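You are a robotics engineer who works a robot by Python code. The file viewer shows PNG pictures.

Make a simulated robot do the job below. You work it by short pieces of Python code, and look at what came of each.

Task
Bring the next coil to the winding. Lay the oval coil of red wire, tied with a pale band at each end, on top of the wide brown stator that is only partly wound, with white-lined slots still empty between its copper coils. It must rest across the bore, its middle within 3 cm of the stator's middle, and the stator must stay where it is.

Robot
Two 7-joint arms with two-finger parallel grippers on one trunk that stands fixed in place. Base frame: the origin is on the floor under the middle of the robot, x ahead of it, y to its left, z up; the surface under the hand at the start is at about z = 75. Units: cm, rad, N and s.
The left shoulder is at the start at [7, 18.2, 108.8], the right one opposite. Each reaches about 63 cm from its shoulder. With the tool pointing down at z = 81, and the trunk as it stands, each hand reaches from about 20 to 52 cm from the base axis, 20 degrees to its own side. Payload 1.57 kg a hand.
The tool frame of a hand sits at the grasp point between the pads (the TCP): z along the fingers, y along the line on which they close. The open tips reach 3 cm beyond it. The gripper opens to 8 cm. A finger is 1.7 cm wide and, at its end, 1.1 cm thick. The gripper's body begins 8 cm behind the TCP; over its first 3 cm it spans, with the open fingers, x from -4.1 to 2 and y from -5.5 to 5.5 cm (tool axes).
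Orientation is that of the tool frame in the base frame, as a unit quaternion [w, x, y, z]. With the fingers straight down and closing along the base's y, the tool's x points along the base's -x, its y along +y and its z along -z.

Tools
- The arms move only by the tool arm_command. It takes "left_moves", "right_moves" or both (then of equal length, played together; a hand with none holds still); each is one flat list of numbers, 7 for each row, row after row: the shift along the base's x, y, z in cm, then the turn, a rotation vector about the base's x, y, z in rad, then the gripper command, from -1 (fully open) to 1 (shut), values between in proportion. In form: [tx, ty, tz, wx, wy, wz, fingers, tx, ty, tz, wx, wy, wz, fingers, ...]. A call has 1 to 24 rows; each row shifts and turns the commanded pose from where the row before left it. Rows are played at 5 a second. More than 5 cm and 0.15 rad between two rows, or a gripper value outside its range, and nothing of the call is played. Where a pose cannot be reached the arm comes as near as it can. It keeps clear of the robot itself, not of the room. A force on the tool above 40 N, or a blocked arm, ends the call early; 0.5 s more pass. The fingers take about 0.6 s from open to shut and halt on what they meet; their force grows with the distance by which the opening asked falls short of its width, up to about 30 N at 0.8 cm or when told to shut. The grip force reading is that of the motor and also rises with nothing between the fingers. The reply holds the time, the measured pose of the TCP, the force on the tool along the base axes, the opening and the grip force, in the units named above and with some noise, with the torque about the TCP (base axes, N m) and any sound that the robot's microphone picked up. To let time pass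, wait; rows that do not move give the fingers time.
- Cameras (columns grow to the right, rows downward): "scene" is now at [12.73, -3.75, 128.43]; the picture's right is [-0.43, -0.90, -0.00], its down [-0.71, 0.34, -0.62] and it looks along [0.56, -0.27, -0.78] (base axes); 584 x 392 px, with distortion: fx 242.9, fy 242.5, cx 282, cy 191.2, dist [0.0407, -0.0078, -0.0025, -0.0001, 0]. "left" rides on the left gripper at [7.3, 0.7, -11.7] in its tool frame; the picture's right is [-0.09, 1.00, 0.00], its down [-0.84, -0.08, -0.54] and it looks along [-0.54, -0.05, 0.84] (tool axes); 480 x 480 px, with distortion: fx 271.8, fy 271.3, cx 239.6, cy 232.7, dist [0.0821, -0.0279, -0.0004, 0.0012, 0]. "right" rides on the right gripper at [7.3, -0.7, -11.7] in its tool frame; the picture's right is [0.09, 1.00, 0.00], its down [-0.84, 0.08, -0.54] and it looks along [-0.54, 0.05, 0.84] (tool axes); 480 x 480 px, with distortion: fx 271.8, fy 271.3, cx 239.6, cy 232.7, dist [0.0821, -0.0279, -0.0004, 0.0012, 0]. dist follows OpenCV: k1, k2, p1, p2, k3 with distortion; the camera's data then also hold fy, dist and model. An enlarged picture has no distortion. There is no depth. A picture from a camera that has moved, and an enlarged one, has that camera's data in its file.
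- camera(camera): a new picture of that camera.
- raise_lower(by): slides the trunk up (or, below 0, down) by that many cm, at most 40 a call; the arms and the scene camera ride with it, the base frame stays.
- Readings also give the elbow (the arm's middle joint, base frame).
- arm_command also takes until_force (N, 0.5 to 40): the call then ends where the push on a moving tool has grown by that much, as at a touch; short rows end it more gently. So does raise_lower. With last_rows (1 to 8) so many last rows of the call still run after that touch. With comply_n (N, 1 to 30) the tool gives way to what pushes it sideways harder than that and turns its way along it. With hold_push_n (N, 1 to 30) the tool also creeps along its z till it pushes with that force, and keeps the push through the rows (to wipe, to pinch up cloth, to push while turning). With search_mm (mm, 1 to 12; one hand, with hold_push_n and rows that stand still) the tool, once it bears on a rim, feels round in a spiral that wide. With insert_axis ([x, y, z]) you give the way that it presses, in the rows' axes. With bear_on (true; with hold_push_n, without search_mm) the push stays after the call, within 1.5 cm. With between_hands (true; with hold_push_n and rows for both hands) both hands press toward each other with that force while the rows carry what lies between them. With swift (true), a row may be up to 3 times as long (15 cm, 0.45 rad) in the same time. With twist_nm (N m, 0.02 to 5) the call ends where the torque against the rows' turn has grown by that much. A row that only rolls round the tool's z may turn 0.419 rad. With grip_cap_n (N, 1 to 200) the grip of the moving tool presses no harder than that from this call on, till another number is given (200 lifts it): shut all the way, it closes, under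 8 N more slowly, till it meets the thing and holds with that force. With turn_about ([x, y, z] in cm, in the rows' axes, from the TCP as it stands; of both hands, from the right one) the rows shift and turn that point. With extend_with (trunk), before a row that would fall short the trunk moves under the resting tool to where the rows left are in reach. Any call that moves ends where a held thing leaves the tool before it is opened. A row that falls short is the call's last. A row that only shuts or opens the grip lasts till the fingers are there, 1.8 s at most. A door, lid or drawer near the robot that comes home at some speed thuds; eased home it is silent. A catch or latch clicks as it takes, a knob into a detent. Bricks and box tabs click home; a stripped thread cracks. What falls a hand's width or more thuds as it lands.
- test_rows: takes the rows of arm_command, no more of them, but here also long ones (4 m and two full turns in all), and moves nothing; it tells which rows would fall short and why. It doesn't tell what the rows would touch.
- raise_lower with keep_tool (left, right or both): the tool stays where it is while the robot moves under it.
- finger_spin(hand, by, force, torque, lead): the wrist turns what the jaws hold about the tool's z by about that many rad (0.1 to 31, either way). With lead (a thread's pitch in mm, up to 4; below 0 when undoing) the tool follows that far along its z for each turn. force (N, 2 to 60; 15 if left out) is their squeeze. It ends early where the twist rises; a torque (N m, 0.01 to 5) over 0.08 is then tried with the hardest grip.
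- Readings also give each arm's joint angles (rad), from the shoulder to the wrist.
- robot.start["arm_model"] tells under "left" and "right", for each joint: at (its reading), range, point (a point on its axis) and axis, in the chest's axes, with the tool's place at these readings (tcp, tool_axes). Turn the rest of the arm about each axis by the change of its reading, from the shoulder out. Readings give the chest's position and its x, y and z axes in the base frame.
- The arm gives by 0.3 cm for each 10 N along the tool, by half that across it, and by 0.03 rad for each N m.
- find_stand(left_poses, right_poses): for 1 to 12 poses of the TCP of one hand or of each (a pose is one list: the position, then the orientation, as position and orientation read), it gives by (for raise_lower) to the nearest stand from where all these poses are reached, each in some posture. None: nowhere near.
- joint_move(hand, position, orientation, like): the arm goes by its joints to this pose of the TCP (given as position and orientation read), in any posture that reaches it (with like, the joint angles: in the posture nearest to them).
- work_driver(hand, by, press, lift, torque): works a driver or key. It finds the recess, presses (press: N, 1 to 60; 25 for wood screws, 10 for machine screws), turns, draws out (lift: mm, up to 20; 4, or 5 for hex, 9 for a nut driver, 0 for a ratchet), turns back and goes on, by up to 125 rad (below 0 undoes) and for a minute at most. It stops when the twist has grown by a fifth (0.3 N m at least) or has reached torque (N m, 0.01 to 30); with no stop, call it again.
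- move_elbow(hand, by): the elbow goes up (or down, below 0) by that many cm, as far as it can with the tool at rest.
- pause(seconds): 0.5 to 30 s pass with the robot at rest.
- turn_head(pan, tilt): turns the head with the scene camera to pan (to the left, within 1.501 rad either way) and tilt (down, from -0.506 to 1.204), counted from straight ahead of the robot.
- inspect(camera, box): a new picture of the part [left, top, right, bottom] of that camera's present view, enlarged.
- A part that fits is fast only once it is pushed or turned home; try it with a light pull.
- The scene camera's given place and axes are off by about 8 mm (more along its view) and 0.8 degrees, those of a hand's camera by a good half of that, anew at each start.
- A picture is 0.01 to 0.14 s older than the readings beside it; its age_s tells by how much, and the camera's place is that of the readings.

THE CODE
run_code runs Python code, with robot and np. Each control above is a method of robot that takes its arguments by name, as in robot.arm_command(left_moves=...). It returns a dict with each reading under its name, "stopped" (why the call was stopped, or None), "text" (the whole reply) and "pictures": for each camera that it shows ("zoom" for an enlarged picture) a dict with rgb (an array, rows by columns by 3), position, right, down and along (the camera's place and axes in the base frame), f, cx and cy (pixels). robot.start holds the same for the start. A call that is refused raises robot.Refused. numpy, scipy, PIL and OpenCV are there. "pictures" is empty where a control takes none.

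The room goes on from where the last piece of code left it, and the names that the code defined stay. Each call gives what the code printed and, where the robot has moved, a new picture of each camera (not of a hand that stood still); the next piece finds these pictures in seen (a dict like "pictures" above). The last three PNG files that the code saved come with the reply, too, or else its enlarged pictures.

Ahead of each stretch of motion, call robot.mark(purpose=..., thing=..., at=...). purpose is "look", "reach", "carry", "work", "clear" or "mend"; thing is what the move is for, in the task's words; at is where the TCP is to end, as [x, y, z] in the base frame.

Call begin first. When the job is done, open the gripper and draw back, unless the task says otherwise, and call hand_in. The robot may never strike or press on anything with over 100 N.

Request:
begin()

```text
The code runs in /workdir/runs/start0.
time: 0.0
left_position: [36.45, 1.24, 96.81]
left_orientation: [-0.001, 0.0, 1.0, 0.0]
left_contact_force: [-0.2, 1.4, 0.3]
left_ft_torque: [0.02, 0.03, 0.01]
left_opening: 8.01
left_finger_force: 0.2
left_joint angles: [1.662, 0.138, -1.269, 1.412, 1.613, -1.895, 1.297]
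left_elbow: [28.81, 19.1, 111.28]
right_position: [33.26, -30.36, 99.08]
right_orientation: [0.0, 0.0, 1.0, 0.001]
right_contact_force: [0.1, -0.2, 0.6]
right_ft_torque: [0.01, 0.0, -0.02]
right_opening: 8.03
right_finger_force: 0.1
right_joint angles: [-0.326, 2.199, 0.382, 1.723, 2.154, -1.475, 0.347]
right_elbow: [13.16, -35.5, 120.79]
trunk travel left (down, up): [-72.5, 21.5]
chest position: [0.31, -0.1, 108.65]
chest axes: [[1.0, 0.0, -0.0026], [0.0, 1.0, 0.0015], [0.0026, -0.0015, 1.0]]
head pan, tilt: [-0.447, 0.899]
at 0 s; pictures: scene, right, left
```

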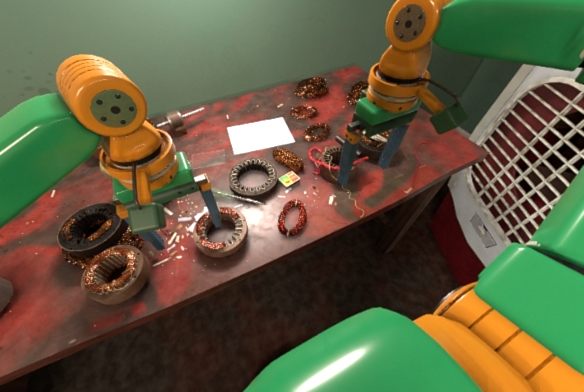

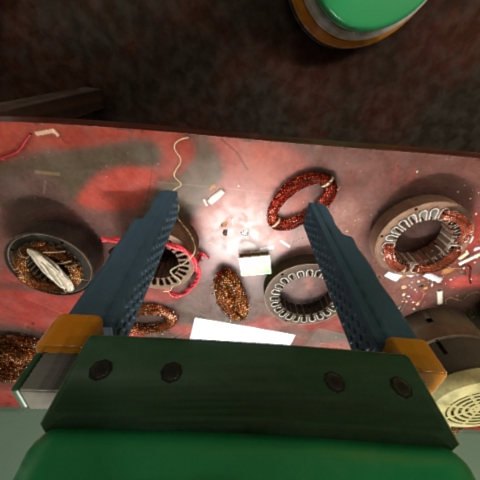

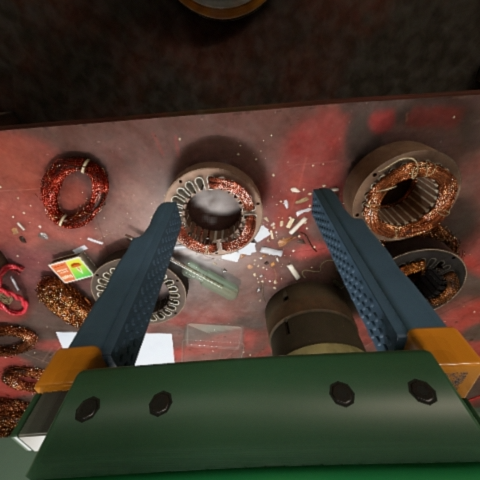

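```python
from PIL import Image
import cv2
S=robot.start
for k,v in S['pictures'].items():
    print(k,{a:(b if a!='rgb' else b.shape) for a,b in v.items()})
Z={}
Z['s']=robot.inspect(camera='scene',box=[180,170,330,280])['pictures']['zoom']
Z['lc']=robot.inspect(camera='left',box=[25,135,135,245])['pictures']['zoom']
Z['ls']=robot.inspect(camera='left',box=[150,145,280,275])['pictures']['zoom']
for k,v in Z.items():
    print(k,{a:(b if a!='rgb' else b.shape) for a,b in v.items()})
```

```text
scene {'position': array([ 12.73,  -3.75, 128.43]), 'right': array([-4.328e-01, -9.015e-01, -2.000e-04]), 'down': array([-0.7072,  0.3397, -0.6201]), 'along': array([ 0.5591, -0.2683, -0.7845]), 'f': 242.9, 'cx': 282.0, 'cy': 191.2, 'fy': 242.5, 'dist': array([ 0.0407, -0.0078, -0.0025, -0.0001,  0.    ]), 'model': 'radial', 'age_s': 0.051, 'rgb': (392, 584, 3)}
right {'position': array([ 26.04, -31.04, 110.87]), 'right': array([-0.0915,  0.9958,  0.0013]), 'down': array([0.837 , 0.0763, 0.5418]), 'along': array([ 0.5394,  0.0506, -0.8405]), 'f': 271.8, 'cx': 239.6, 'cy': 232.7, 'fy': 271.3, 'dist': array([ 0.0821, -0.0279, -0.0004,  0.0012,  0.    ]), 'model': 'radial', 'age_s': 0.03, 'rgb': (480, 480, 3)}
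left {'position': array([ 29.07,   1.79, 108.57]), 'right': array([0.0909, 0.9958, 0.0012]), 'down': array([ 0.8377, -0.0772,  0.5407]), 'along': array([ 0.5385, -0.0481, -0.8413]), 'f': 271.8, 'cx': 239.6, 'cy': 232.7, 'fy': 271.3, 'dist': array([ 0.0821, -0.0279, -0.0004,  0.0012,  0.    ]), 'model': 'radial', 'age_s': 0.03, 'rgb': (480, 480, 3)}
s {'position': array([ 12.73,  -3.75, 128.43]), 'right': array([-4.328e-01, -9.015e-01, -2.000e-04]), 'down': array([-0.7072,  0.3397, -0.6201]), 'along': array([ 0.5591, -0.2683, -0.7845]), 'f': 865.3, 'cx': 387.0, 'cy': 75.5, 'age_s': 0.051, 'rgb': (391, 584, 3)}
lc {'position': array([ 29.07,   1.79, 108.57]), 'right': array([0.0909, 0.9958, 0.0012]), 'down': array([ 0.8377, -0.0772,  0.5407]), 'along': array([ 0.5385, -0.0481, -0.8413]), 'f': 1205.8, 'cx': 927.3, 'cy': 425.7, 'age_s': 0.03, 'rgb': (480, 480, 3)}
ls {'position': array([ 29.07,   1.79, 108.57]), 'right': array([0.0909, 0.9958, 0.0012]), 'down': array([ 0.8377, -0.0772,  0.5407]), 'along': array([ 0.5385, -0.0481, -0.8413]), 'f': 1008.4, 'cx': 330.1, 'cy': 323.0, 'age_s': 0.03, 'rgb': (480, 480, 3)}
at 0 s; pictures: 002_zoom.png, 003_zoom.png, 004_zoom.png
```

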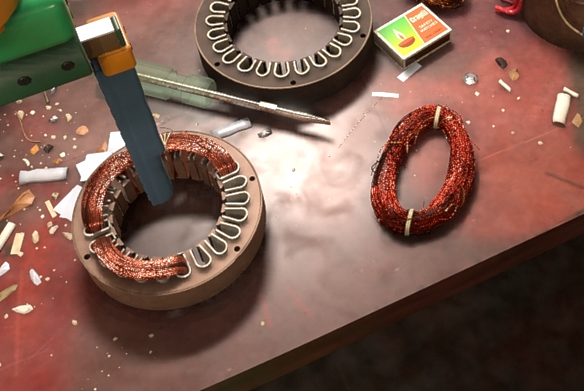

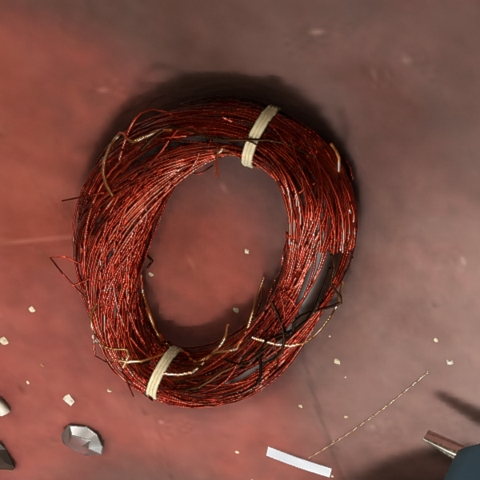

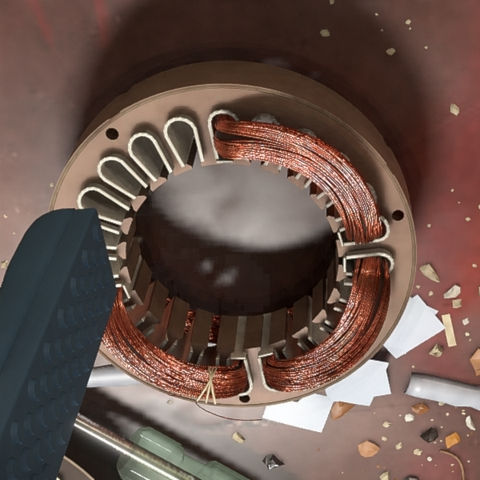

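```python
Z['rc']=robot.inspect(camera='right',box=[255,155,355,255])['pictures']['zoom']
Z['rs']=robot.inspect(camera='right',box=[360,175,480,295])['pictures']['zoom']
Z['sc']=robot.inspect(camera='scene',box=[252,190,332,244])['pictures']['zoom']
for k,v in Z.items():
    print(k,{a:(b if a!='rgb' else b.shape) for a,b in v.items()})
```

```text
s {'position': array([ 12.73,  -3.75, 128.43]), 'right': array([-4.328e-01, -9.015e-01, -2.000e-04]), 'down': array([-0.7072,  0.3397, -0.6201]), 'along': array([ 0.5591, -0.2683, -0.7845]), 'f': 865.3, 'cx': 387.0, 'cy': 75.5, 'age_s': 0.051, 'rgb': (391, 584, 3)}
lc {'position': array([ 29.07,   1.79, 108.57]), 'right': array([0.0909, 0.9958, 0.0012]), 'down': array([ 0.8377, -0.0772,  0.5407]), 'along': array([ 0.5385, -0.0481, -0.8413]), 'f': 1205.8, 'cx': 927.3, 'cy': 425.7, 'age_s': 0.03, 'rgb': (480, 480, 3)}
ls {'position': array([ 29.07,   1.79, 108.57]), 'right': array([0.0909, 0.9958, 0.0012]), 'down': array([ 0.8377, -0.0772,  0.5407]), 'along': array([ 0.5385, -0.0481, -0.8413]), 'f': 1008.4, 'cx': 330.1, 'cy': 323.0, 'age_s': 0.03, 'rgb': (480, 480, 3)}
rc {'position': array([ 26.04, -31.04, 110.87]), 'right': array([-0.0915,  0.9958,  0.0013]), 'down': array([0.837 , 0.0763, 0.5418]), 'along': array([ 0.5394,  0.0506, -0.8405]), 'f': 1310.5, 'cx': -70.7, 'cy': 372.5, 'age_s': 0.03, 'rgb': (480, 480, 3)}
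rs {'position': array([ 26.04, -31.04, 110.87]), 'right': array([-0.0915,  0.9958,  0.0013]), 'down': array([0.837 , 0.0763, 0.5418]), 'along': array([ 0.5394,  0.0506, -0.8405]), 'f': 1106.0, 'cx': -467.2, 'cy': 230.7, 'age_s': 0.03, 'rgb': (480, 480, 3)}
sc {'position': array([ 12.73,  -3.75, 128.43]), 'right': array([-4.328e-01, -9.015e-01, -2.000e-04]), 'down': array([-0.7072,  0.3397, -0.6201]), 'along': array([ 0.5591, -0.2683, -0.7845]), 'f': 1758.3, 'cx': 219.9, 'cy': 8.8, 'age_s': 0.051, 'rgb': (391, 584, 3)}
at 0 s; pictures: 005_zoom.png, 006_zoom.png, 007_zoom.png
```

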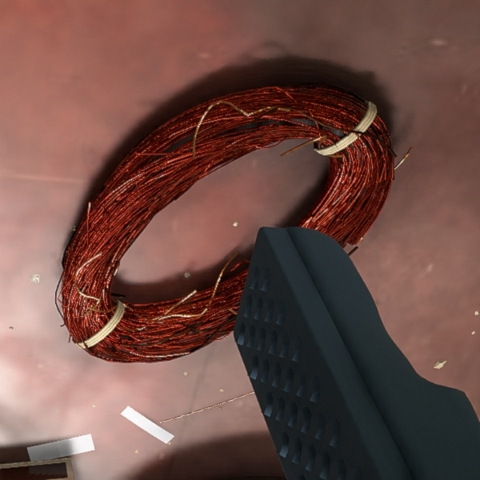

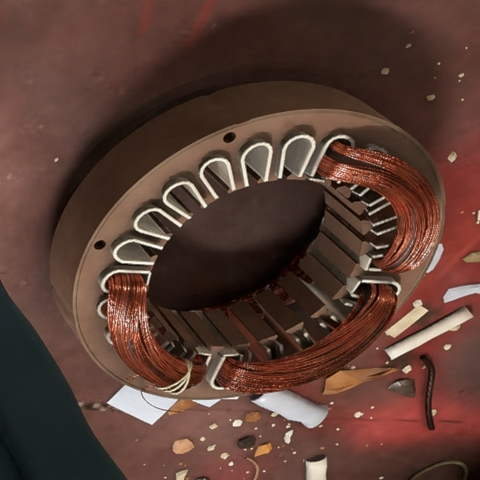

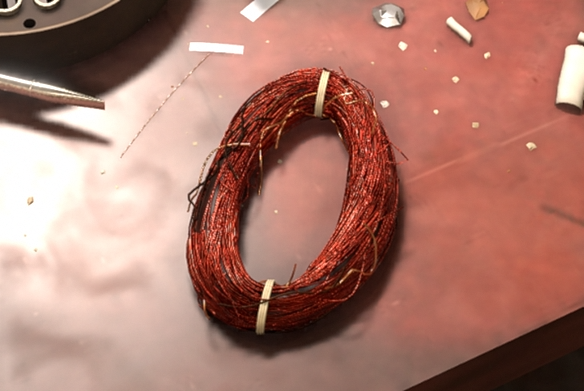

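```python
def ray(p,u,v):
    if 'dist' in p and p.get('dist') is not None:
        K=np.array([[p['f'],0,p['cx']],[0,p.get('fy',p['f']),p['cy']],[0,0,1]])
        x,y=cv2.undistortPoints(np.array([[[u,v]]],float),K,np.array(p['dist'],float))[0,0]
    else:
        x=(u-p['cx'])/p['f']; y=(v-p['cy'])/p['f']
    d=p['along']+x*p['right']+y*p['down']
    return np.array(p['position'],float),d/np.linalg.norm(d)
def tri(*obs):
    A=np.zeros((3,3));b=np.zeros(3);R=[]
    for p,u,v in obs:
        o,d=ray(p,u,v);M=np.eye(3)-np.outer(d,d);A+=M;b+=M@o;R.append((o,M))
    x=np.linalg.solve(A,b)
    return x.round(2),[round(float(np.linalg.norm(M@(x-o))),2) for o,M in R]
def onz(p,u,v,z):
    o,d=ray(p,u,v);return (o+d*(z-o[2])/d[2])
def proj(p,X):
    d=np.array(X)-p['position'];w=d@p['along']
    return np.array([p['cx']+p['f']*(d@p['right'])/w,p['cy']+p['f']*(d@p['down'])/w])
print('strip end a',tri((Z['lc'],268,453),(Z['rc'],125,411),(Z['sc'],243,50)),tri((Z['lc'],268,453),(Z['rc'],125,411)))
print('strip end b',tri((Z['lc'],331,472),(Z['rc'],171,439),(Z['sc'],190,47)),tri((Z['lc'],331,472),(Z['rc'],171,439)))
print('speck',tri((Z['lc'],247,252),(Z['rc'],235,224)))
print('near band',tri((Z['lc'],256,131),(Z['rc'],355,137),(Z['sc'],265,303)),tri((Z['lc'],256,131),(Z['rc'],355,137)))
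print('far band',tri((Z['lc'],157,374),(Z['rc'],107,333),(Z['sc'],323,88)),tri((Z['lc'],157,374),(Z['rc'],107,333)))
print('hole1',tri((Z['ls'],112,134),(Z['rs'],229,137),(Z['s'],226,250)),tri((Z['ls'],112,134),(Z['rs'],229,137)))
for nm,u,v in [('h1',112,134),('h2',398,215),('h3',244,398)]:
    print(nm,[onz(Z['ls'],u,v,z).round(2) for z in (78,79,80)])
for nm,u,v in [('h1',229,137),('h4',100,244)]:
    print(nm,[onz(Z['rs'],u,v,z).round(2) for z in (78,79,80)])
for nm,u,v in [('a',86,256),('b',251,179)]:
    print(nm,[onz(Z['s'],u,v,z).round(2) for z in (78,79,80)])
Z['ss']=robot.inspect(camera='scene',box=[180,200,265,265])['pictures']['zoom']
Z['lo']=robot.inspect(camera='left',box=[335,130,480,320])['pictures']['zoom']
```

```text
strip end a (array([ 49.55, -22.25,  74.79]), [0.18, 0.48, 0.66]) (array([ 49.77, -22.29,  75.04]), [0.16, 0.16])
strip end b (array([ 50.59, -20.49,  74.71]), [0.15, 0.49, 0.63]) (array([ 50.8 , -20.54,  74.95]), [0.17, 0.17])
speck (array([ 42.66, -20.14,  74.99]), [0.2, 0.2])
near band (array([ 38.72, -17.72,  75.92]), [0.16, 0.67, 0.53]) (array([ 38.9 , -17.72,  76.19]), [0.4, 0.4])
far band (array([ 45.73, -23.65,  76.12]), [0.08, 0.57, 0.59]) (array([ 45.92, -23.67,  76.38]), [0.28, 0.28])
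hole1 (array([40.92, -5.97, 77.74]), [0.37, 0.45, 0.61]) (array([40.99, -6.29, 78.14]), [0.22, 0.22])
h1 [array([40.8 , -6.28, 78.  ]), array([40.42, -6.02, 79.  ]), array([40.03, -5.75, 80.  ])]
h2 [array([44.54,  2.72, 78.  ]), array([44.03,  2.69, 79.  ]), array([43.52,  2.65, 80.  ])]
h3 [array([51.7 , -3.51, 78.  ]), array([50.96, -3.34, 79.  ]), array([50.22, -3.16, 80.  ])]
h1 [array([41.29, -6.14, 78.  ]), array([40.83, -6.89, 79.  ]), array([40.36, -7.65, 80.  ])]
h4 [array([45.86, -8.86, 78.  ]), array([45.26, -9.54, 79.  ]), array([ 44.66, -10.21,  80.  ])]
a [array([43.75,  2.66, 78.  ]), array([43.14,  2.53, 79.  ]), array([42.52,  2.41, 80.  ])]
b [array([44.59, -8.8 , 78.  ]), array([43.96, -8.7 , 79.  ]), array([43.33, -8.6 , 80.  ])]
at 0 s; pictures: 008_zoom.png, 009_zoom.png
```

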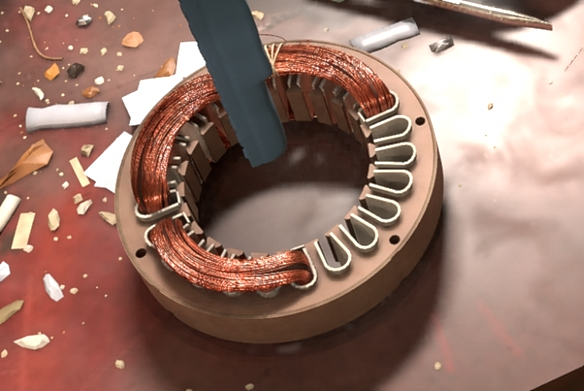

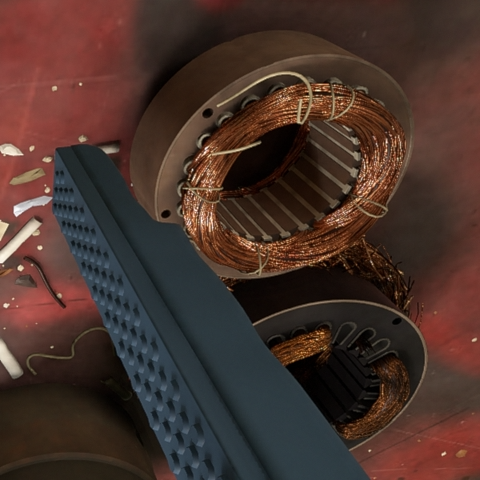

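```python
def ortho(p,xc,yc,z,half=8,n=480):
    s=np.linspace(half,-half,n)
    X,Y=np.meshgrid(xc+s,yc+s,indexing='ij')
    P=np.stack([X,Y,np.full_like(X,z)],-1)-p['position']
    w=P@p['along'];x=(P@p['right'])/w;y=(P@p['down'])/w
    if p.get('dist') is not None:
        k1,k2,p1,p2,k3=p['dist'];r2=x*x+y*y;g=1+k1*r2+k2*r2*r2
        x,y=x*g+2*p1*x*y+p2*(r2+2*x*x),y*g+p1*(r2+2*y*y)+2*p2*x*y
    im=cv2.remap(np.ascontiguousarray(p['rgb']),(p['cx']+p['f']*x).astype('f4'),(p['cy']+p.get('fy',p['f'])*y).astype('f4'),cv2.INTER_LINEAR)
    for gx in range(int(xc-half),int(xc+half)+1):
        if gx%2==0:
            r=int((xc+half-gx)/(2*half)*(n-1));cv2.line(im,(0,r),(n,r),(0,255,255),1);cv2.putText(im,str(gx),(2,r-2),0,0.4,(255,255,0))
    for gy in range(int(yc-half),int(yc+half)+1):
        if gy%2==0:
            c=int((yc+half-gy)/(2*half)*(n-1));cv2.line(im,(c,0),(c,n),(0,255,255),1);cv2.putText(im,str(gy),(c+2,12),0,0.4,(255,255,0))
    return im
Image.fromarray(np.hstack([ortho(Z[k],42.3,-20.6,76.0) for k in('lc','rc','sc')])).save('coil.png')
Image.fromarray(np.hstack([ortho(Z[k],46,-3,78.2) for k in('ls','rs','ss')])).save('stator.png')
print('knot',tri((Z['ls'],211,373),(Z['rs'],190,368)),tri((Z['ls'],211,373),(Z['rs'],190,368),(Z['ss'],273,68)))
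```

```text
knot (array([49.93, -4.38, 79.14]), [0.24, 0.24]) (array([49.7 , -4.34, 78.93]), [0.07, 0.55, 0.62])
at 0 s; pictures: coil.png, stator.png
```

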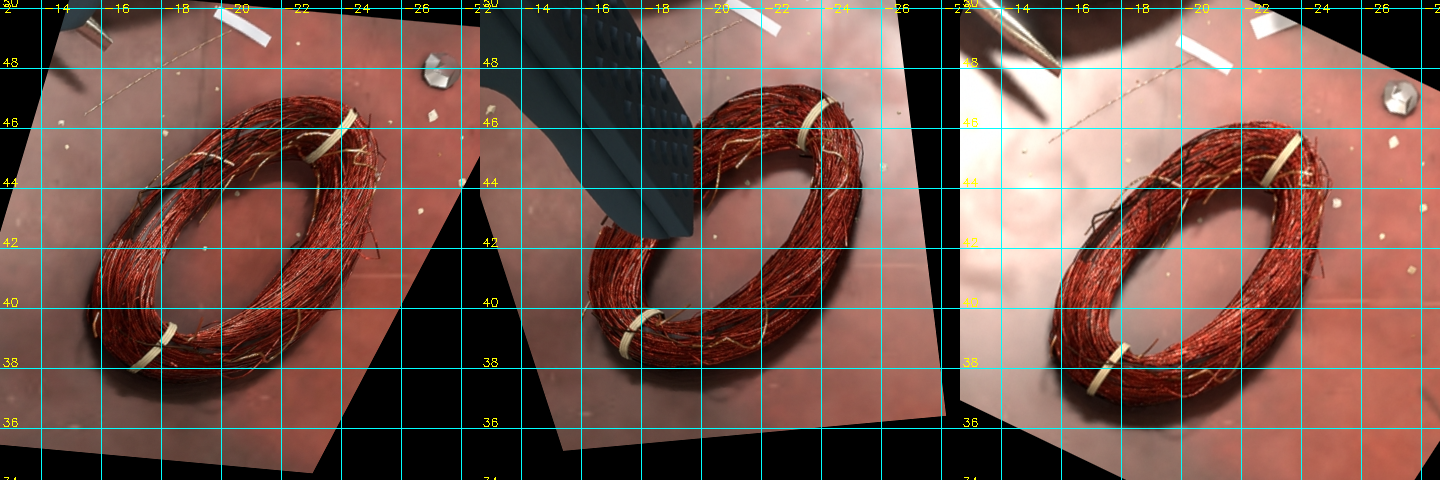

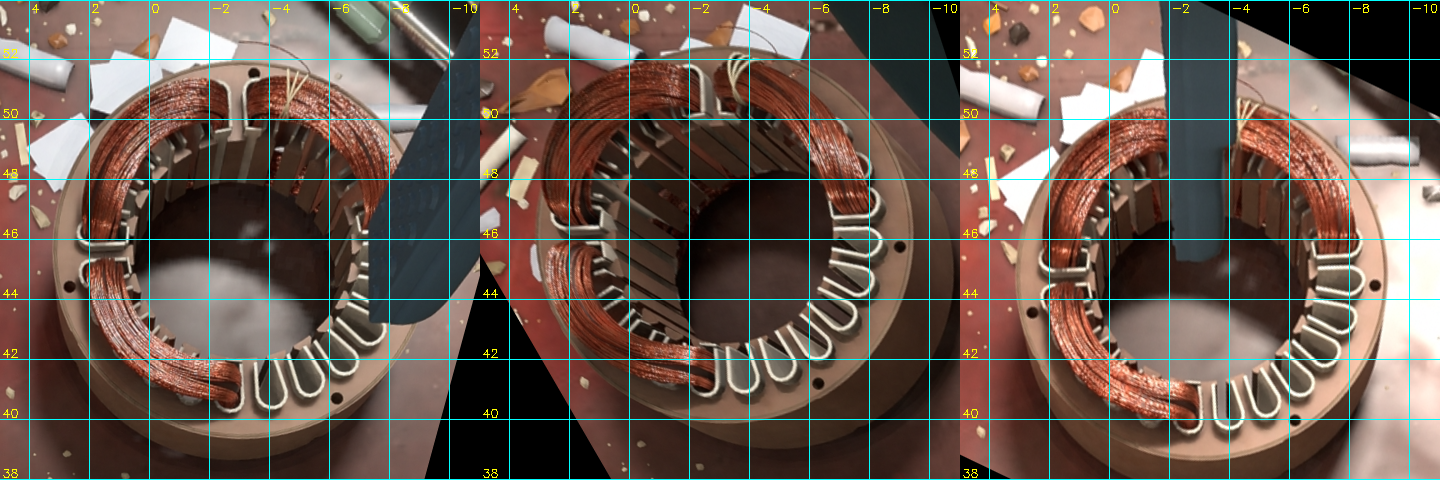

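```python
from scipy.spatial.transform import Rotation as Rot
print(S['arm_model']['right'])
ang=np.radians(-40.5)
ul=np.array([np.cos(ang),np.sin(ang),0]); us=np.array([-np.sin(ang),np.cos(ang),0])
C=np.array([42.4,-20.6,0]); ST=np.array([45.75,-3.1,0])
G=C-2.65*us; P=ST-2.65*us
print(G,P)
r0=np.array(S['right_position']); l0=np.array(S['left_position'])
pre=G+[0,0,85]
rows=[*(pre-r0),0,0,ang,0, 0,0,-6.7,0,0,0,0, 0,0,7.5,0,0,0,1, *(P-G),0,0,0,1, 0,0,-3.5,0,0,0,1, 0,0,10,0,0,0,0]
lrows=[-2,18,2,0,0,0,-1]+[0,0,0,0,0,0,-1]*5
print(robot.test_rows(right_moves=rows,left_moves=lrows)['text'])
print(robot.test_rows(right_moves=rows)['text'])
```

```text
{'at': [-0.32585, 2.19894, 0.38275, 1.72299, 2.15356, -1.47428, 0.34784], 'range': [[-1.15192, 2.96706], [-0.40143, 2.56563], [-2.56563, 2.56563], [0.03491, 2.51327], [-2.86234, 2.86234], [-2.00713, 2.00713], [-3.00197, 3.00197]], 'point': [[6.72, -12.82, 0.02], [6.72, -18.04, 0.02], [7.94, -23.34, 3.68], [12.98, -35.2, 12.2], [19.76, -34.73, 12.83], [32.59, -30.08, 11.56], [32.61, -30.09, 6.06]], 'axis': [[0.0, -1.0, 0.0015], [-0.9482, 0.0005, 0.3176], [0.1866, -0.8083, 0.5584], [-0.1157, 0.5463, 0.8296], [0.936, 0.3394, -0.093], [0.3411, -0.94, 0.0032], [0.0042, -0.0019, -1.0]], 'slides': [False, False, False, False, False, False, False], 'tcp': [32.68, -30.12, -9.44], 'tool_axes': [[-1.0, -0.0003, -0.0042], [-0.0003, 1.0, -0.0019], [0.0042, -0.0019, -1.0]]}
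[ 40.67896267 -22.61507581   0.        ] [44.02896267 -5.11507581  0.        ]
right hand would fall short: row 2, 4, 5, 6 (row 2: joint 1, 2 at its end (1 is at the shoulder); short by 3.8 cm and 0.0 rad; another posture of the arm reaches the last pose; with extend_with the robot looks for a place from which the rows are in reach)
right hand would fall short: row 2, 4, 5, 6 (row 2: joint 1, 2 at its end (1 is at the shoulder); short by 3.8 cm and 0.0 rad; another posture of the arm reaches the last pose; with extend_with the robot looks for a place from which the rows are in reach)
at 0 s; pictures: scene
```

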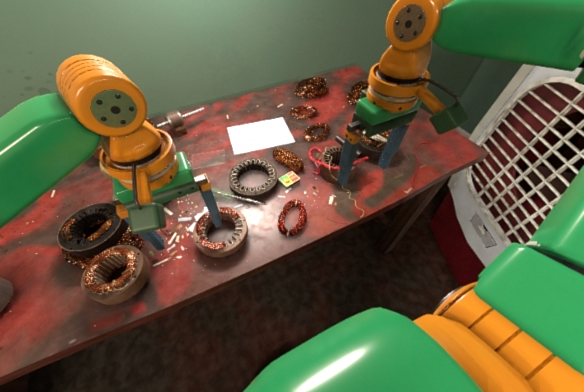

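```python
from scipy.optimize import least_squares
print([k for k in S.keys()])
chest=np.array(S['chest position']); CA=np.array(S['chest axes']).T
def fk(q,arm='right',full=False):
    m=S['arm_model'][arm]
    R=np.eye(3);t=np.zeros(3);pts=[]
    for i in range(7):
        a=np.array(m['axis'][i]);a=a/np.linalg.norm(a);p=np.array(m['point'][i])
        pts.append(chest+CA@(R@p+t))
        Ri=Rot.from_rotvec(a*(q[i]-m['at'][i])).as_matrix()
        t=R@(p-Ri@p)+t;R=R@Ri
    pos=chest+CA@(R@np.array(m['tcp'])+t);ax=CA@R@np.array(m['tool_axes']).T
    return (pos,ax,pts) if full else (pos,ax)
q0=np.array(S['right_joint angles'])
print(fk(q0,full=True))
rg=np.array(S['arm_model']['right']['range'])
R0=np.diag([-1,1,-1.])
def Ryaw(a): return Rot.from_rotvec([0,0,a]).as_matrix()@R0
def ik(pos,R,qi,w=0.02):
    def f(q):
        p,a=fk(q);return np.r_[p-pos,30*Rot.from_matrix(a@R.T).as_rotvec(),w*(q-qi)]
    s=least_squares(f,np.clip(qi,rg[:,0]+.06,rg[:,1]-.06),bounds=(rg[:,0]+.05,rg[:,1]-.05))
    return s.x,np.linalg.norm(s.fun[:6])
rng=np.random.default_rng(0)
for nm,pos in [('pre',G+[0,0,85]),('grasp',G+[0,0,78.3]),('overplace',P+[0,0,85]),('place',P+[0,0,82.4])]:
    print(nm)
    for qi in [q0,np.array([0.6,1.2,0.6,1.2,1,-1.5,0]),np.array([1.2,0.5,1.2,1.2,-1.5,1.5,0]),np.array([1.4,0.3,-1.2,1.2,1.6,-1.8,0]),np.array([1.2,1,-0.8,1.2,1.6,-1.5,0])]:
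        q,e=ik(pos,Ryaw(ang),qi);print('  ',q.round(2),round(e,2),fk(q,full=True)[2][3].round(1))
```

```text
['stopped', 'text', 'time', 'left_position', 'left_orientation', 'left_contact_force', 'left_ft_torque', 'left_opening', 'left_finger_force', 'left_joint angles', 'left_elbow', 'right_position', 'right_orientation', 'right_contact_force', 'right_ft_torque', 'right_opening', 'right_finger_force', 'right_joint angles', 'right_elbow', 'trunk travel left (down, up)', 'chest position', 'chest axes', 'head pan, tilt', 'pictures', 'arm_model']
(array([ 32.93590657, -30.21442477,  99.06249016]), array([[-1.00001200e+00, -7.13175436e-04,  1.13131289e-05],
       [-7.01303884e-04,  1.00000263e+00, -4.33091421e-04],
       [-1.15777013e-05, -4.31837006e-04, -1.00001504e+00]]), [array([  7.030052, -12.92003 , 108.633298]), array([  7.03005083, -18.14003   , 108.625468  ]), array([  8.26021608, -23.44528896, 112.2744631 ]), array([ 13.32406314, -35.31840569, 120.76208708]), array([ 20.10634894, -34.85187428, 121.36990108]), array([ 32.93386858, -30.20523319, 120.0628136 ]), array([ 32.93083102, -30.20716385, 114.56274455])])
pre
   [-1.1   2.52  0.64  1.48  2.08 -1.03  1.23] 0.0 [ 24.3 -29.8 115.5]
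   [ 0.96  0.64 -0.68  1.48  1.01 -1.96  1.21] 0.0 [ 23.  -30.1  99.5]
   [ 1.01 -0.3   0.68  1.26  2.33  1.96 -2.95] 2.95 [ 25.9 -13.   98.7]
   [ 1.22  0.8  -1.15  1.48  1.31 -1.71  1.32] 0.0 [ 23.  -32.4 103.8]
   [ 1.14  0.77 -1.02  1.48  1.24 -1.78  1.3 ] 0.0 [ 23.  -32.  102.6]
grasp
   [-1.1   2.52  0.43  1.63  2.05 -0.72  1.28] 3.33 [ 24.2 -30.2 115.1]
   [ 0.66  0.35 -0.25  1.38  0.47 -1.96  0.89] 0.0 [ 21.4 -25.1  93.6]
   [ 0.75 -0.25  0.56  1.39  2.56  1.92 -2.95] 0.0 [ 23.  -14.   94.2]
   [ 1.06  0.76 -1.18  1.39  1.21 -1.53  1.27] 0.0 [ 22.6 -31.6 101. ]
   [ 0.98  0.73 -1.04  1.39  1.13 -1.59  1.24] 0.0 [ 22.3 -31.2  99.8]
overplace
   [-1.1   2.52  0.95  1.81  1.86 -1.    1.72] 10.6 [ 24.4 -29.5 115.9]
   [ 1.09 -0.11 -0.55  0.96  0.46 -1.96  1.26] 0.0 [ 27.  -14.5 100.3]
   [ 1.46 -0.35  0.34  0.08  2.77  1.59 -2.11] 2.33 [ 27.9 -11.3 108.4]
   [ 1.36  0.1  -1.27  0.96  1.24 -1.67  1.52] 0.0 [ 28.6 -18.2 104.7]
   [ 1.31  0.08 -1.16  0.96  1.13 -1.73  1.5 ] 0.0 [ 28.5 -17.9 103.8]
place
   [-1.1   2.52  0.87  1.84  1.83 -0.91  1.73] 11.47 [ 24.4 -29.5 115.8]
   [ 0.99 -0.2  -0.36  0.93  0.2  -1.91  1.14] 0.0 [ 25.9 -13.   98.7]
   [ 1.39 -0.35  0.39  0.08  2.69  1.52 -2.12] 2.12 [ 27.9 -11.4 107. ]
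   [ 1.3   0.09 -1.29  0.93  1.21 -1.61  1.5 ] 0.0 [ 28.4 -18.  103.4]
   [ 1.25  0.07 -1.17  0.93  1.09 -1.66  1.47] 0.0 [ 28.1 -17.7 102.6]
at 0 s; pictures: none, as the robot has not moved
```

```python
for zz in (87,90):
  for qi in [np.array([1.25,0.85,-1.25,1.48,1.35,-1.65,1.32]),np.array([1.4,1.0,-1.6,1.48,1.6,-1.5,1.32])]:
    q1,e=ik(G+[0,0,zz],Ryaw(ang),qi);print(zz,q1.round(2),e)
    for s in np.linspace(0,1,9):
        p,a,pts=fk(q0+(q1-q0)*s,full=True)
        print('   ',p.round(1),'tip',(p+3*a[:,2]).round(1),'z',a[:,2].round(2),'elbow',pts[3].round(1))
qo=Rot.from_matrix(Ryaw(ang)).as_quat();qo=[qo[3],*qo[:3]];print(qo)
print(robot.find_stand(right_poses=[[*(G+[0,0,z]),*qo] for z in(78.3,87)]+[[*(P+[0,0,z]),*qo] for z in (82.4,86,92)])['text'])
```

```text
87 [ 1.32  0.82 -1.22  1.49  1.39 -1.72  1.34] 2.4109123039095126e-06
    [ 32.9 -30.2  99.1] tip [ 32.9 -30.2  96.1] z [ 0. -0. -1.] elbow [ 13.3 -35.3 120.8]
    [ 31.6 -34.8  98.1] tip [ 31.7 -34.7  95.1] z [ 0.05  0.04 -1.  ] elbow [ 10.4 -37.6 118.3]
    [ 30.4 -37.2  95.5] tip [ 30.6 -36.9  92.5] z [ 0.07  0.11 -0.99] elbow [  8.7 -39.1 114.8]
    [ 30.  -37.4  92.1] tip [ 30.2 -36.8  89.2] z [ 0.06  0.19 -0.98] elbow [  8.6 -39.9 111.1]
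    [ 30.9 -35.6  88.8] tip [ 31.  -34.8  85.9] z [ 0.04  0.25 -0.97] elbow [  9.9 -39.9 107.6]
    [ 32.7 -32.5  86.4] tip [ 32.7 -31.6  83.5] z [-0.    0.28 -0.96] elbow [ 12.6 -39.1 105. ]
    [ 35.1 -28.8  85.2] tip [ 34.9 -28.1  82.3] z [-0.04  0.25 -0.97] elbow [ 16.  -37.5 103.6]
    [ 37.8 -25.4  85.4] tip [ 37.6 -24.9  82.5] z [-0.05  0.16 -0.99] elbow [ 19.8 -35.3 103.7]
    [ 40.7 -22.6  87. ] tip [ 40.7 -22.6  84. ] z [-0. -0. -1.] elbow [ 23.2 -32.6 105.4]
87 [ 1.54  0.84 -1.56  1.49  1.55 -1.56  1.35] 4.445251939308362e-06
    [ 32.9 -30.2  99.1] tip [ 32.9 -30.2  96.1] z [ 0. -0. -1.] elbow [ 13.3 -35.3 120.8]
    [ 31.5 -34.8  98. ] tip [ 31.7 -34.7  95. ] z [ 0.05  0.06 -1.  ] elbow [ 10.2 -37.6 118.3]
    [ 30.3 -37.   95.2] tip [ 30.6 -36.5  92.2] z [ 0.08  0.15 -0.99] elbow [  8.4 -39.1 114.9]
    [ 30.2 -36.5  91.6] tip [ 30.5 -35.8  88.7] z [ 0.08  0.24 -0.97] elbow [  8.3 -39.9 111.1]
    [ 31.3 -34.1  88.3] tip [ 31.4 -33.2  85.5] z [ 0.05  0.32 -0.95] elbow [  9.9 -39.9 107.8]
    [ 33.2 -30.6  86. ] tip [ 33.2 -29.5  83.2] z [ 0.01  0.35 -0.94] elbow [ 12.8 -39.1 105.5]
    [ 35.4 -26.9  85. ] tip [ 35.3 -25.9  82.2] z [-0.04  0.31 -0.95] elbow [ 16.4 -37.6 104.8]
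    [ 37.9 -24.   85.3] tip [ 37.8 -23.4  82.4] z [-0.05  0.19 -0.98] elbow [ 20.1 -35.5 105.7]
    [ 40.7 -22.6  87. ] tip [ 40.7 -22.6  84. ] z [-0. -0. -1.] elbow [ 23.2 -33.  108.2]
90 [ 1.4   0.81 -1.2   1.48  1.43 -1.81  1.34] 4.781826957596392e-06
    [ 32.9 -30.2  99.1] tip [ 32.9 -30.2  96.1] z [ 0. -0. -1.] elbow [ 13.3 -35.3 120.8]
    [ 31.5 -34.8  98.4] tip [ 31.6 -34.6  95.4] z [ 0.05  0.05 -1.  ] elbow [ 10.3 -37.6 118.3]
    [ 30.3 -37.   96. ] tip [ 30.5 -36.7  93.1] z [ 0.07  0.12 -0.99] elbow [  8.6 -39.1 114.9]
    [ 30.  -37.1  92.9] tip [ 30.2 -36.5  90. ] z [ 0.07  0.2  -0.98] elbow [  8.5 -39.9 111.1]
    [ 31.  -35.2  90. ] tip [ 31.1 -34.4  87.1] z [ 0.04  0.27 -0.96] elbow [ 10.  -39.9 107.7]
    [ 32.8 -32.1  88. ] tip [ 32.8 -31.2  85.1] z [-0.    0.3  -0.95] elbow [ 12.8 -39.  105.2]
    [ 35.3 -28.5  87.3] tip [ 35.1 -27.7  84.4] z [-0.04  0.27 -0.96] elbow [ 16.4 -37.5 104.1]
    [ 37.9 -25.2  87.9] tip [ 37.8 -24.7  85. ] z [-0.05  0.17 -0.98] elbow [ 20.2 -35.3 104.6]
    [ 40.7 -22.6  90. ] tip [ 40.7 -22.6  87. ] z [-0. -0. -1.] elbow [ 23.5 -32.5 106.6]
90 [ 1.62  0.84 -1.53  1.48  1.59 -1.64  1.35] 6.270502405850182e-06
    [ 32.9 -30.2  99.1] tip [ 32.9 -30.2  96.1] z [ 0. -0. -1.] elbow [ 13.3 -35.3 120.8]
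    [ 31.4 -34.8  98.2] tip [ 31.6 -34.6  95.2] z [ 0.05  0.06 -1.  ] elbow [ 10.1 -37.6 118.4]
    [ 30.2 -36.7  95.7] tip [ 30.5 -36.3  92.8] z [ 0.08  0.16 -0.98] elbow [  8.3 -39.1 114.9]
    [ 30.2 -36.2  92.4] tip [ 30.5 -35.5  89.6] z [ 0.09  0.26 -0.96] elbow [  8.3 -39.9 111.2]
    [ 31.4 -33.8  89.5] tip [ 31.5 -32.8  86.7] z [ 0.06  0.34 -0.94] elbow [  9.9 -39.9 107.9]
    [ 33.3 -30.2  87.7] tip [ 33.4 -29.1  84.9] z [ 0.01  0.37 -0.93] elbow [ 13.  -39.1 105.8]
    [ 35.6 -26.6  87.1] tip [ 35.5 -25.6  84.3] z [-0.04  0.33 -0.94] elbow [ 16.7 -37.6 105.3]
    [ 38.1 -23.9  87.9] tip [ 37.9 -23.3  84.9] z [-0.05  0.2  -0.98] elbow [ 20.4 -35.5 106.6]
    [ 40.7 -22.6  90. ] tip [ 40.7 -22.6  87. ] z [-0. -0. -1.] elbow [ 23.3 -32.9 109.5]
[np.float64(0.0), np.float64(0.34611705707749296), np.float64(0.9381913359224842), np.float64(0.0)]
by: 0.0
at 0 s; pictures: scene
```

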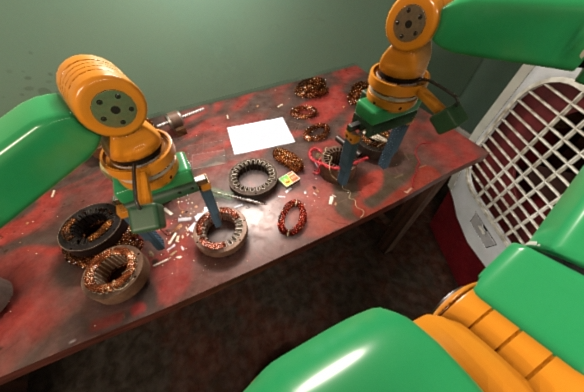

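```python
q1,e=ik(G+[0,0,88],Ryaw(ang),np.array([1.3,0.85,-1.3,1.48,1.4,-1.65,1.32]));print(q1.round(2))
robot.mark(purpose='reach',thing='oval coil of red wire',at=[float(G[0]),float(G[1]),88.0])
r=robot.joint_move(hand='right',position=[float(x) for x in G+[0,0,88]],orientation=[float(x) for x in qo],like=[float(x) for x in q1])
print(r['text'])
```

```text
[ 1.38  0.82 -1.27  1.49  1.43 -1.72  1.34]
time: 2.9
left_position: [36.46, 1.23, 96.8]
left_orientation: [-0.001, 0.0, 1.0, 0.0]
left_contact_force: [-0.1, -0.6, 0.1]
left_ft_torque: [0.02, 0.01, -0.02]
left_opening: 8.01
left_finger_force: 0.1
left_joint angles: [1.663, 0.134, -1.267, 1.41, 1.613, -1.897, 1.299]
left_elbow: [28.83, 19.0, 111.5]
right_position: [40.74, -22.6, 87.98]
right_orientation: [-0.001, 0.349, 0.937, -0.001]
right_contact_force: [-0.1, 0.1, -0.2]
right_ft_torque: [0.03, 0.0, 0.02]
right_opening: 8.03
right_finger_force: 0.0
right_joint angles: [1.346, 0.819, -1.21, 1.504, 1.401, -1.752, 1.353]
right_elbow: [23.18, -32.67, 105.78]
trunk travel left (down, up): [-72.5, 21.5]
chest position: [0.32, -0.19, 108.69]
chest axes: [[1.0, 0.0, -0.0031], [0.0, 1.0, 0.0012], [0.0031, -0.0012, 1.0]]
head pan, tilt: [-0.447, 0.899]
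at 3 s; pictures: scene, right
```

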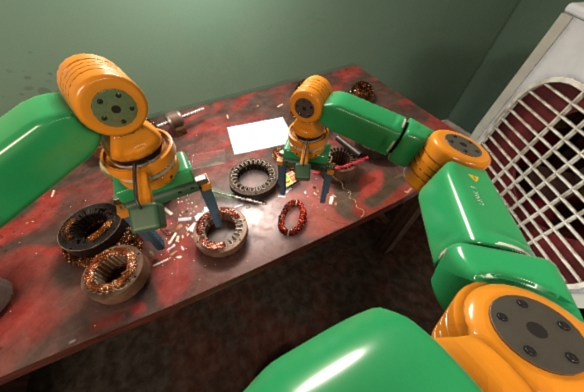

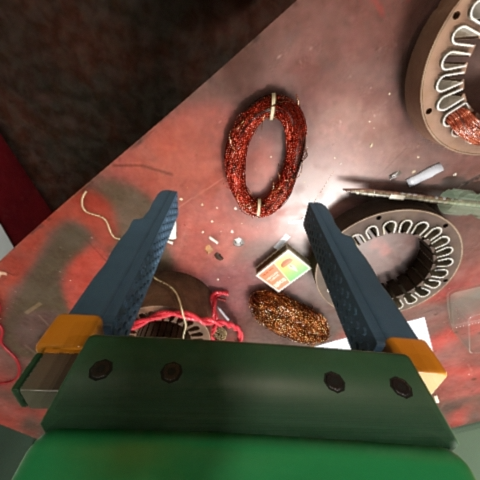

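```python
Z['rc2']=robot.inspect(camera='right',box=[190,80,340,230])['pictures']['zoom']
Z['rs2']=robot.inspect(camera='right',box=[320,0,480,160])['pictures']['zoom']
print({a:(b if a!='rgb' else b.shape) for a,b in Z['rc2'].items()})
Image.fromarray(Z['rc2']['rgb']).resize((960,960),Image.LANCZOS).save('a.png')
Image.fromarray(Z['rs2']['rgb']).save('b.png')
Image.fromarray(np.hstack([ortho(Z[k],42.3,-20.6,75.9) for k in('lc','rc','rc2')])).save('coil.png')
```

```text
{'position': array([ 34.92, -18.34,  99.64]), 'right': array([ 5.800e-01,  8.146e-01, -6.000e-04]), 'down': array([ 0.6861, -0.4881,  0.5395]), 'along': array([ 0.4392, -0.3132, -0.842 ]), 'f': 877.1, 'cx': 159.7, 'cy': 485.4, 'age_s': 0.025, 'rgb': (480, 480, 3)}
at 3 s; pictures: a.png, b.png, coil.png
```

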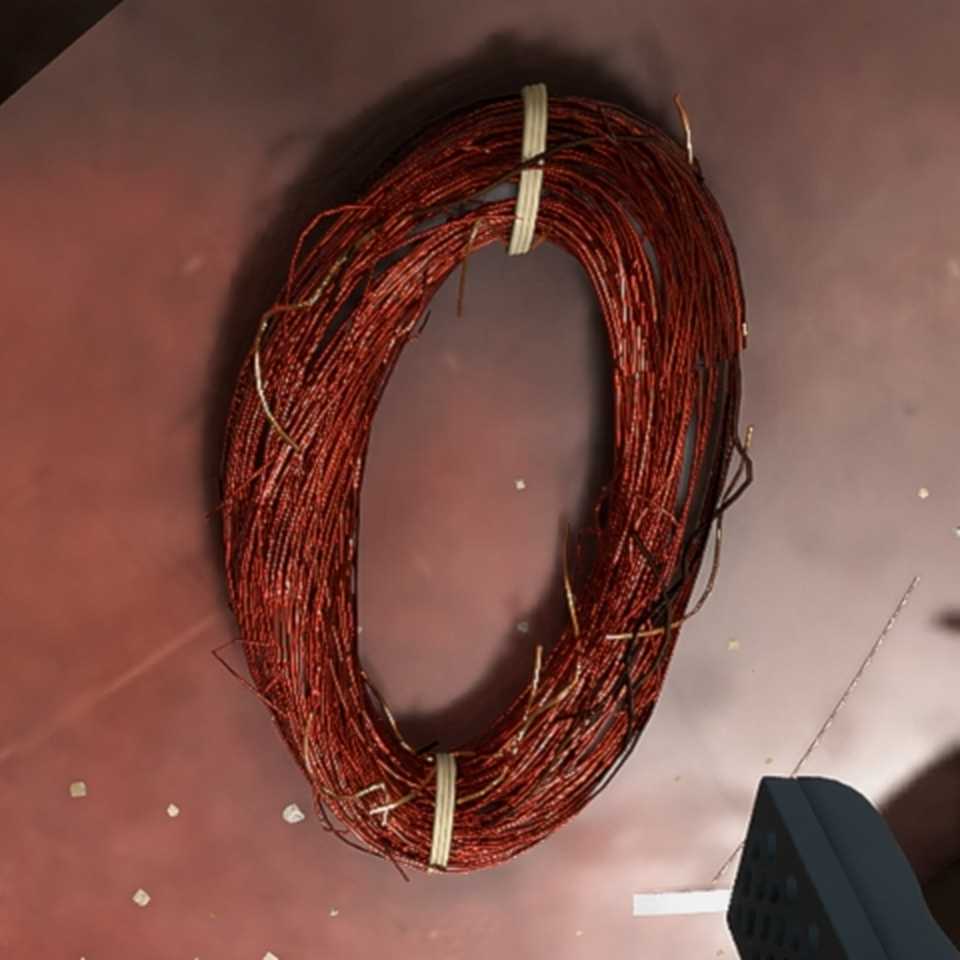

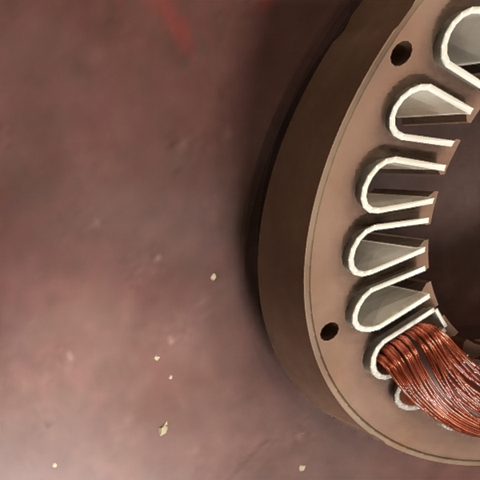

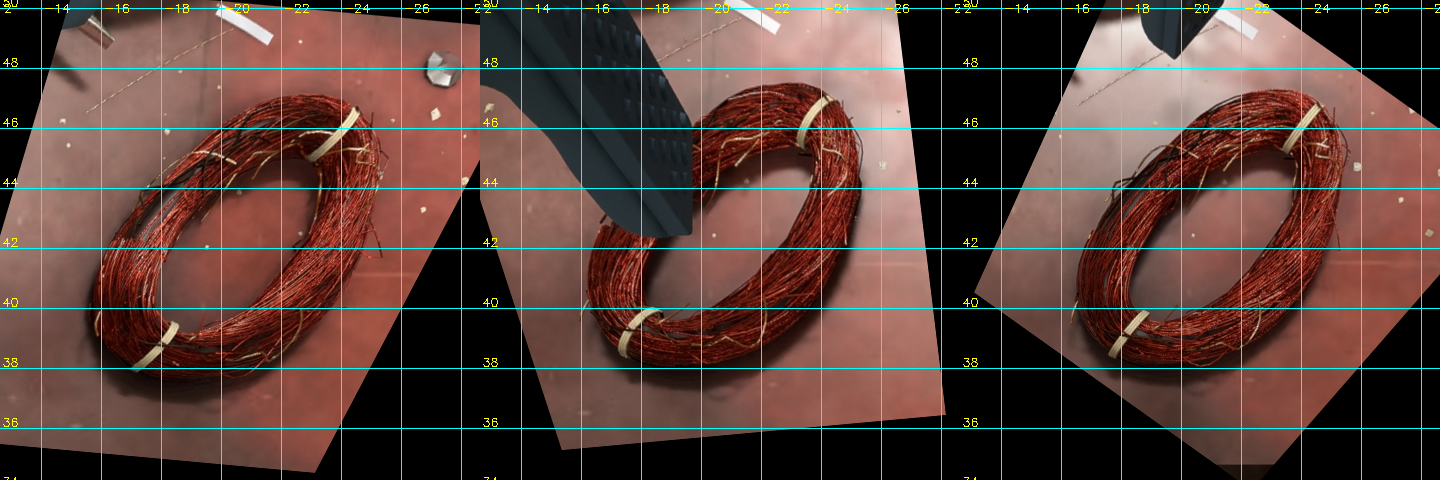

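```python
print('speck',tri((Z['rc2'],260,242),(Z['rc'],235,224)),tri((Z['rc2'],260,242),(Z['lc'],247,252)))
print('speck2',tri((Z['rc2'],146.5,407),(Z['rc'],36,279)))
print('strip',tri((Z['rc2'],317,452),(Z['rc'],125,411)),tri((Z['rc2'],317,452),(Z['lc'],268,453)))
print('band crossing',tri((Z['rc2'],266,80),(Z['rc'],357,134)),tri((Z['rc2'],266,80),(Z['lc'],252,141)))
print('wire end',tri((Z['rc2'],150,224),(Z['rc'],195,156)),tri((Z['rc2'],150,224),(Z['lc'],113,196)))
print('h1',tri((Z['rs2'],401,53),(Z['rs'],229,137)),tri((Z['rs2'],401,53),(Z['ls'],112,134)))
print('h4',tri((Z['rs2'],329,331),(Z['rs'],100,244)))
def circ(pts):
    pts=np.array(pts)[:,:2];s=least_squares(lambda c:np.linalg.norm(pts-c[:2],axis=1)-c[2],[*pts.mean(0),5]);return s.x.round(2),np.abs(s.fun).max().round(2)
print('stator L',circ([onz(Z['ls'],u,v,78.2) for u,v in[(112,134),(398,215),(244,398)]]))
print('stator R',circ([onz(Z['rs'],u,v,78.2) for u,v in[(75,290),(100,222),(200,138),(300,108),(400,127),(443,195),(150,392),(230,398),(85,340)]]))
p=Z['rc2']
outer=[(530,93),(620,106),(700,175),(743,300),(735,420),(700,580),(650,720),(560,820),(460,872),(380,850),(300,770),(245,660),(222,520),(240,390),(300,260),(400,160)]
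inner=[(520,242),(580,265),(612,350),(612,460),(585,580),(530,690),(450,755),(385,720),(358,630),(360,480),(395,360),(450,275)]
O=np.array([onz(p,u/2,v/2,75.8) for u,v in outer]);I=np.array([onz(p,u/2,v/2,75.8) for u,v in inner])
eo=cv2.fitEllipse(O[:,:2].astype('f4'));ei=cv2.fitEllipse(I[:,:2].astype('f4'));print(eo,ei)
```

```text
speck (array([ 42.5 , -20.37,  75.81]), [0.0, 0.0]) (array([ 42.84, -20.51,  74.32]), [0.12, 0.12])
speck2 (array([ 44.94, -25.97,  75.6 ]), [0.05, 0.05])
strip (array([ 49.32, -22.47,  75.81]), [0.1, 0.1]) (array([ 50.  , -22.68,  74.42]), [0.03, 0.03])
band crossing (array([ 38.84, -18.1 ,  77.27]), [0.02, 0.02]) (array([ 39.02, -18.12,  75.7 ]), [0.12, 0.12])
wire end (array([ 40.03, -22.31,  76.99]), [0.05, 0.05]) (array([ 40.16, -22.53,  76.  ]), [0.14, 0.14])
h1 (array([40.37, -7.86, 80.16]), [0.12, 0.12]) (array([41.16, -6.46, 77.33]), [0.1, 0.1])
h4 (array([ 44.45, -10.44,  80.34]), [0.0, 0.0])
stator L (array([45.68, -3.05,  5.89]), np.float64(0.0))
stator R (array([46.14, -3.13,  6.29]), np.float64(0.12))
((42.58906936645508, -21.10093879699707), (6.8981475830078125, 10.909573554992676), 47.338985443115234) ((42.524749755859375, -21.0519962310791), (3.4079556465148926, 7.303735733032227), 46.55357360839844)
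at 3 s; pictures: none, as the robot has not moved
```

```python
obs={
 'speckA':[('lc',247,252),('rc',235,224),('rc2',260,242)],
 'speck2':[('rc2',146.5,407),('rc',36,279),('sc',384,104),('lc',69,400)],
 'stripa':[('lc',268,453),('rc',125,411),('sc',243,50),('rc2',317,452)],
 'stripb':[('lc',331,472),('rc',171,439),('sc',190,47)],
 'wfree':[('lc',428,372),('rc2',459,289),('sc',121,157)],
 'bandx':[('rc2',266,80),('rc',357,134),('lc',252,141),('sc',265,305)],
 'wend':[('rc2',150,224),('rc',195,156),('lc',113,196)],
 'h1':[('ls',112,134),('rs',229,137),('rs2',401,53),('ss',394,240)],
 'h4':[('rs',100,244),('rs2',329,331),('ss',420,121)],
 'h2':[('ls',398,215),('ss',140,253)],
 'knot':[('ls',211,373),('rs',190,368),('ss',273,68)],
}
cam_of=lambda k:{'l':0,'r':1,'s':2}[k[0]]
def corr(p,d):
    A=np.stack([p['right'],p['down'],p['along']],1)
    q=dict(p);q['position']=p['position']+A@d[:3];B=A@Rot.from_rotvec(d[3:]).as_matrix()
    q['right'],q['down'],q['along']=B.T;return q
def bundle(obs,table,plane):
    names=list(obs);X0=np.array([tri(*[(Z[k],u,v) for k,u,v in obs[n]])[0] for n in names])
    sig=np.array([[.3,.3,.4,.006,.006,.006]]*2+[[.5,.5,.8,.01,.01,.01]])
    def f(x):
        D=x[:18].reshape(3,6);zt,zs=x[18:20];X=x[20:].reshape(-1,3);res=[(D/sig).ravel(),[(zt-75)/0.5]]
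        for n,Xi in zip(names,X):
            for k,u,v in obs[n]: res.append((proj(corr(Z[k],D[cam_of(k)]),Xi)-[u,v])/2.5)
            if n in table: res.append([(Xi[2]-zt-0.04)/0.05])
            if n in plane: res.append([(Xi[2]-zs)/0.03])
        return np.concatenate(res)
    s=least_squares(f,np.r_[np.zeros(18),75,78.2,X0.ravel()])
    sd=np.sqrt(np.diag(np.linalg.inv(s.jac.T@s.jac)))
    print('cost',s.cost,'max',np.abs(s.fun).max(),'zt,zs',s.x[18:20],sd[18:20]);print(s.x[:18].reshape(3,6).round(3))
    for n,Xi in zip(names,s.x[20:].reshape(-1,3)):print(n,Xi.round(2))
    return s.x[:18].reshape(3,6)
D=bundle(obs,['speckA','speck2','stripa','stripb','wfree'],['h1','h2','h4'])
```

```text
cost 207.54800638121716 max 13.644618623157248 zt,zs [74.84368635 78.3532362 ] [0.29131589 0.30703391]
[[-4.980e-01 -2.490e-01  4.210e-01 -1.000e-03  9.000e-03  2.100e-02]
 [ 9.700e-02 -3.020e-01 -1.044e+00  4.000e-03 -2.000e-03 -1.100e-02]
 [-2.780e-01 -1.490e-01 -2.400e-01  5.000e-03  2.000e-03 -2.000e-03]]
speckA [ 42.16 -19.92  74.82]
speck2 [ 45.03 -26.08  75.02]
stripa [ 49.28 -22.11  74.85]
stripb [ 50.23 -20.32  74.86]
wfree [ 46.74 -15.83  74.87]
bandx [ 38.44 -17.57  75.97]
wend [ 39.64 -22.07  75.87]
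h1 [40.3  -6.12 78.35]
h4 [44.87 -8.84 78.35]
h2 [44.11  2.61 78.35]
knot [49.01 -4.32 79.57]
at 3 s; pictures: none, as the robot has not moved
```

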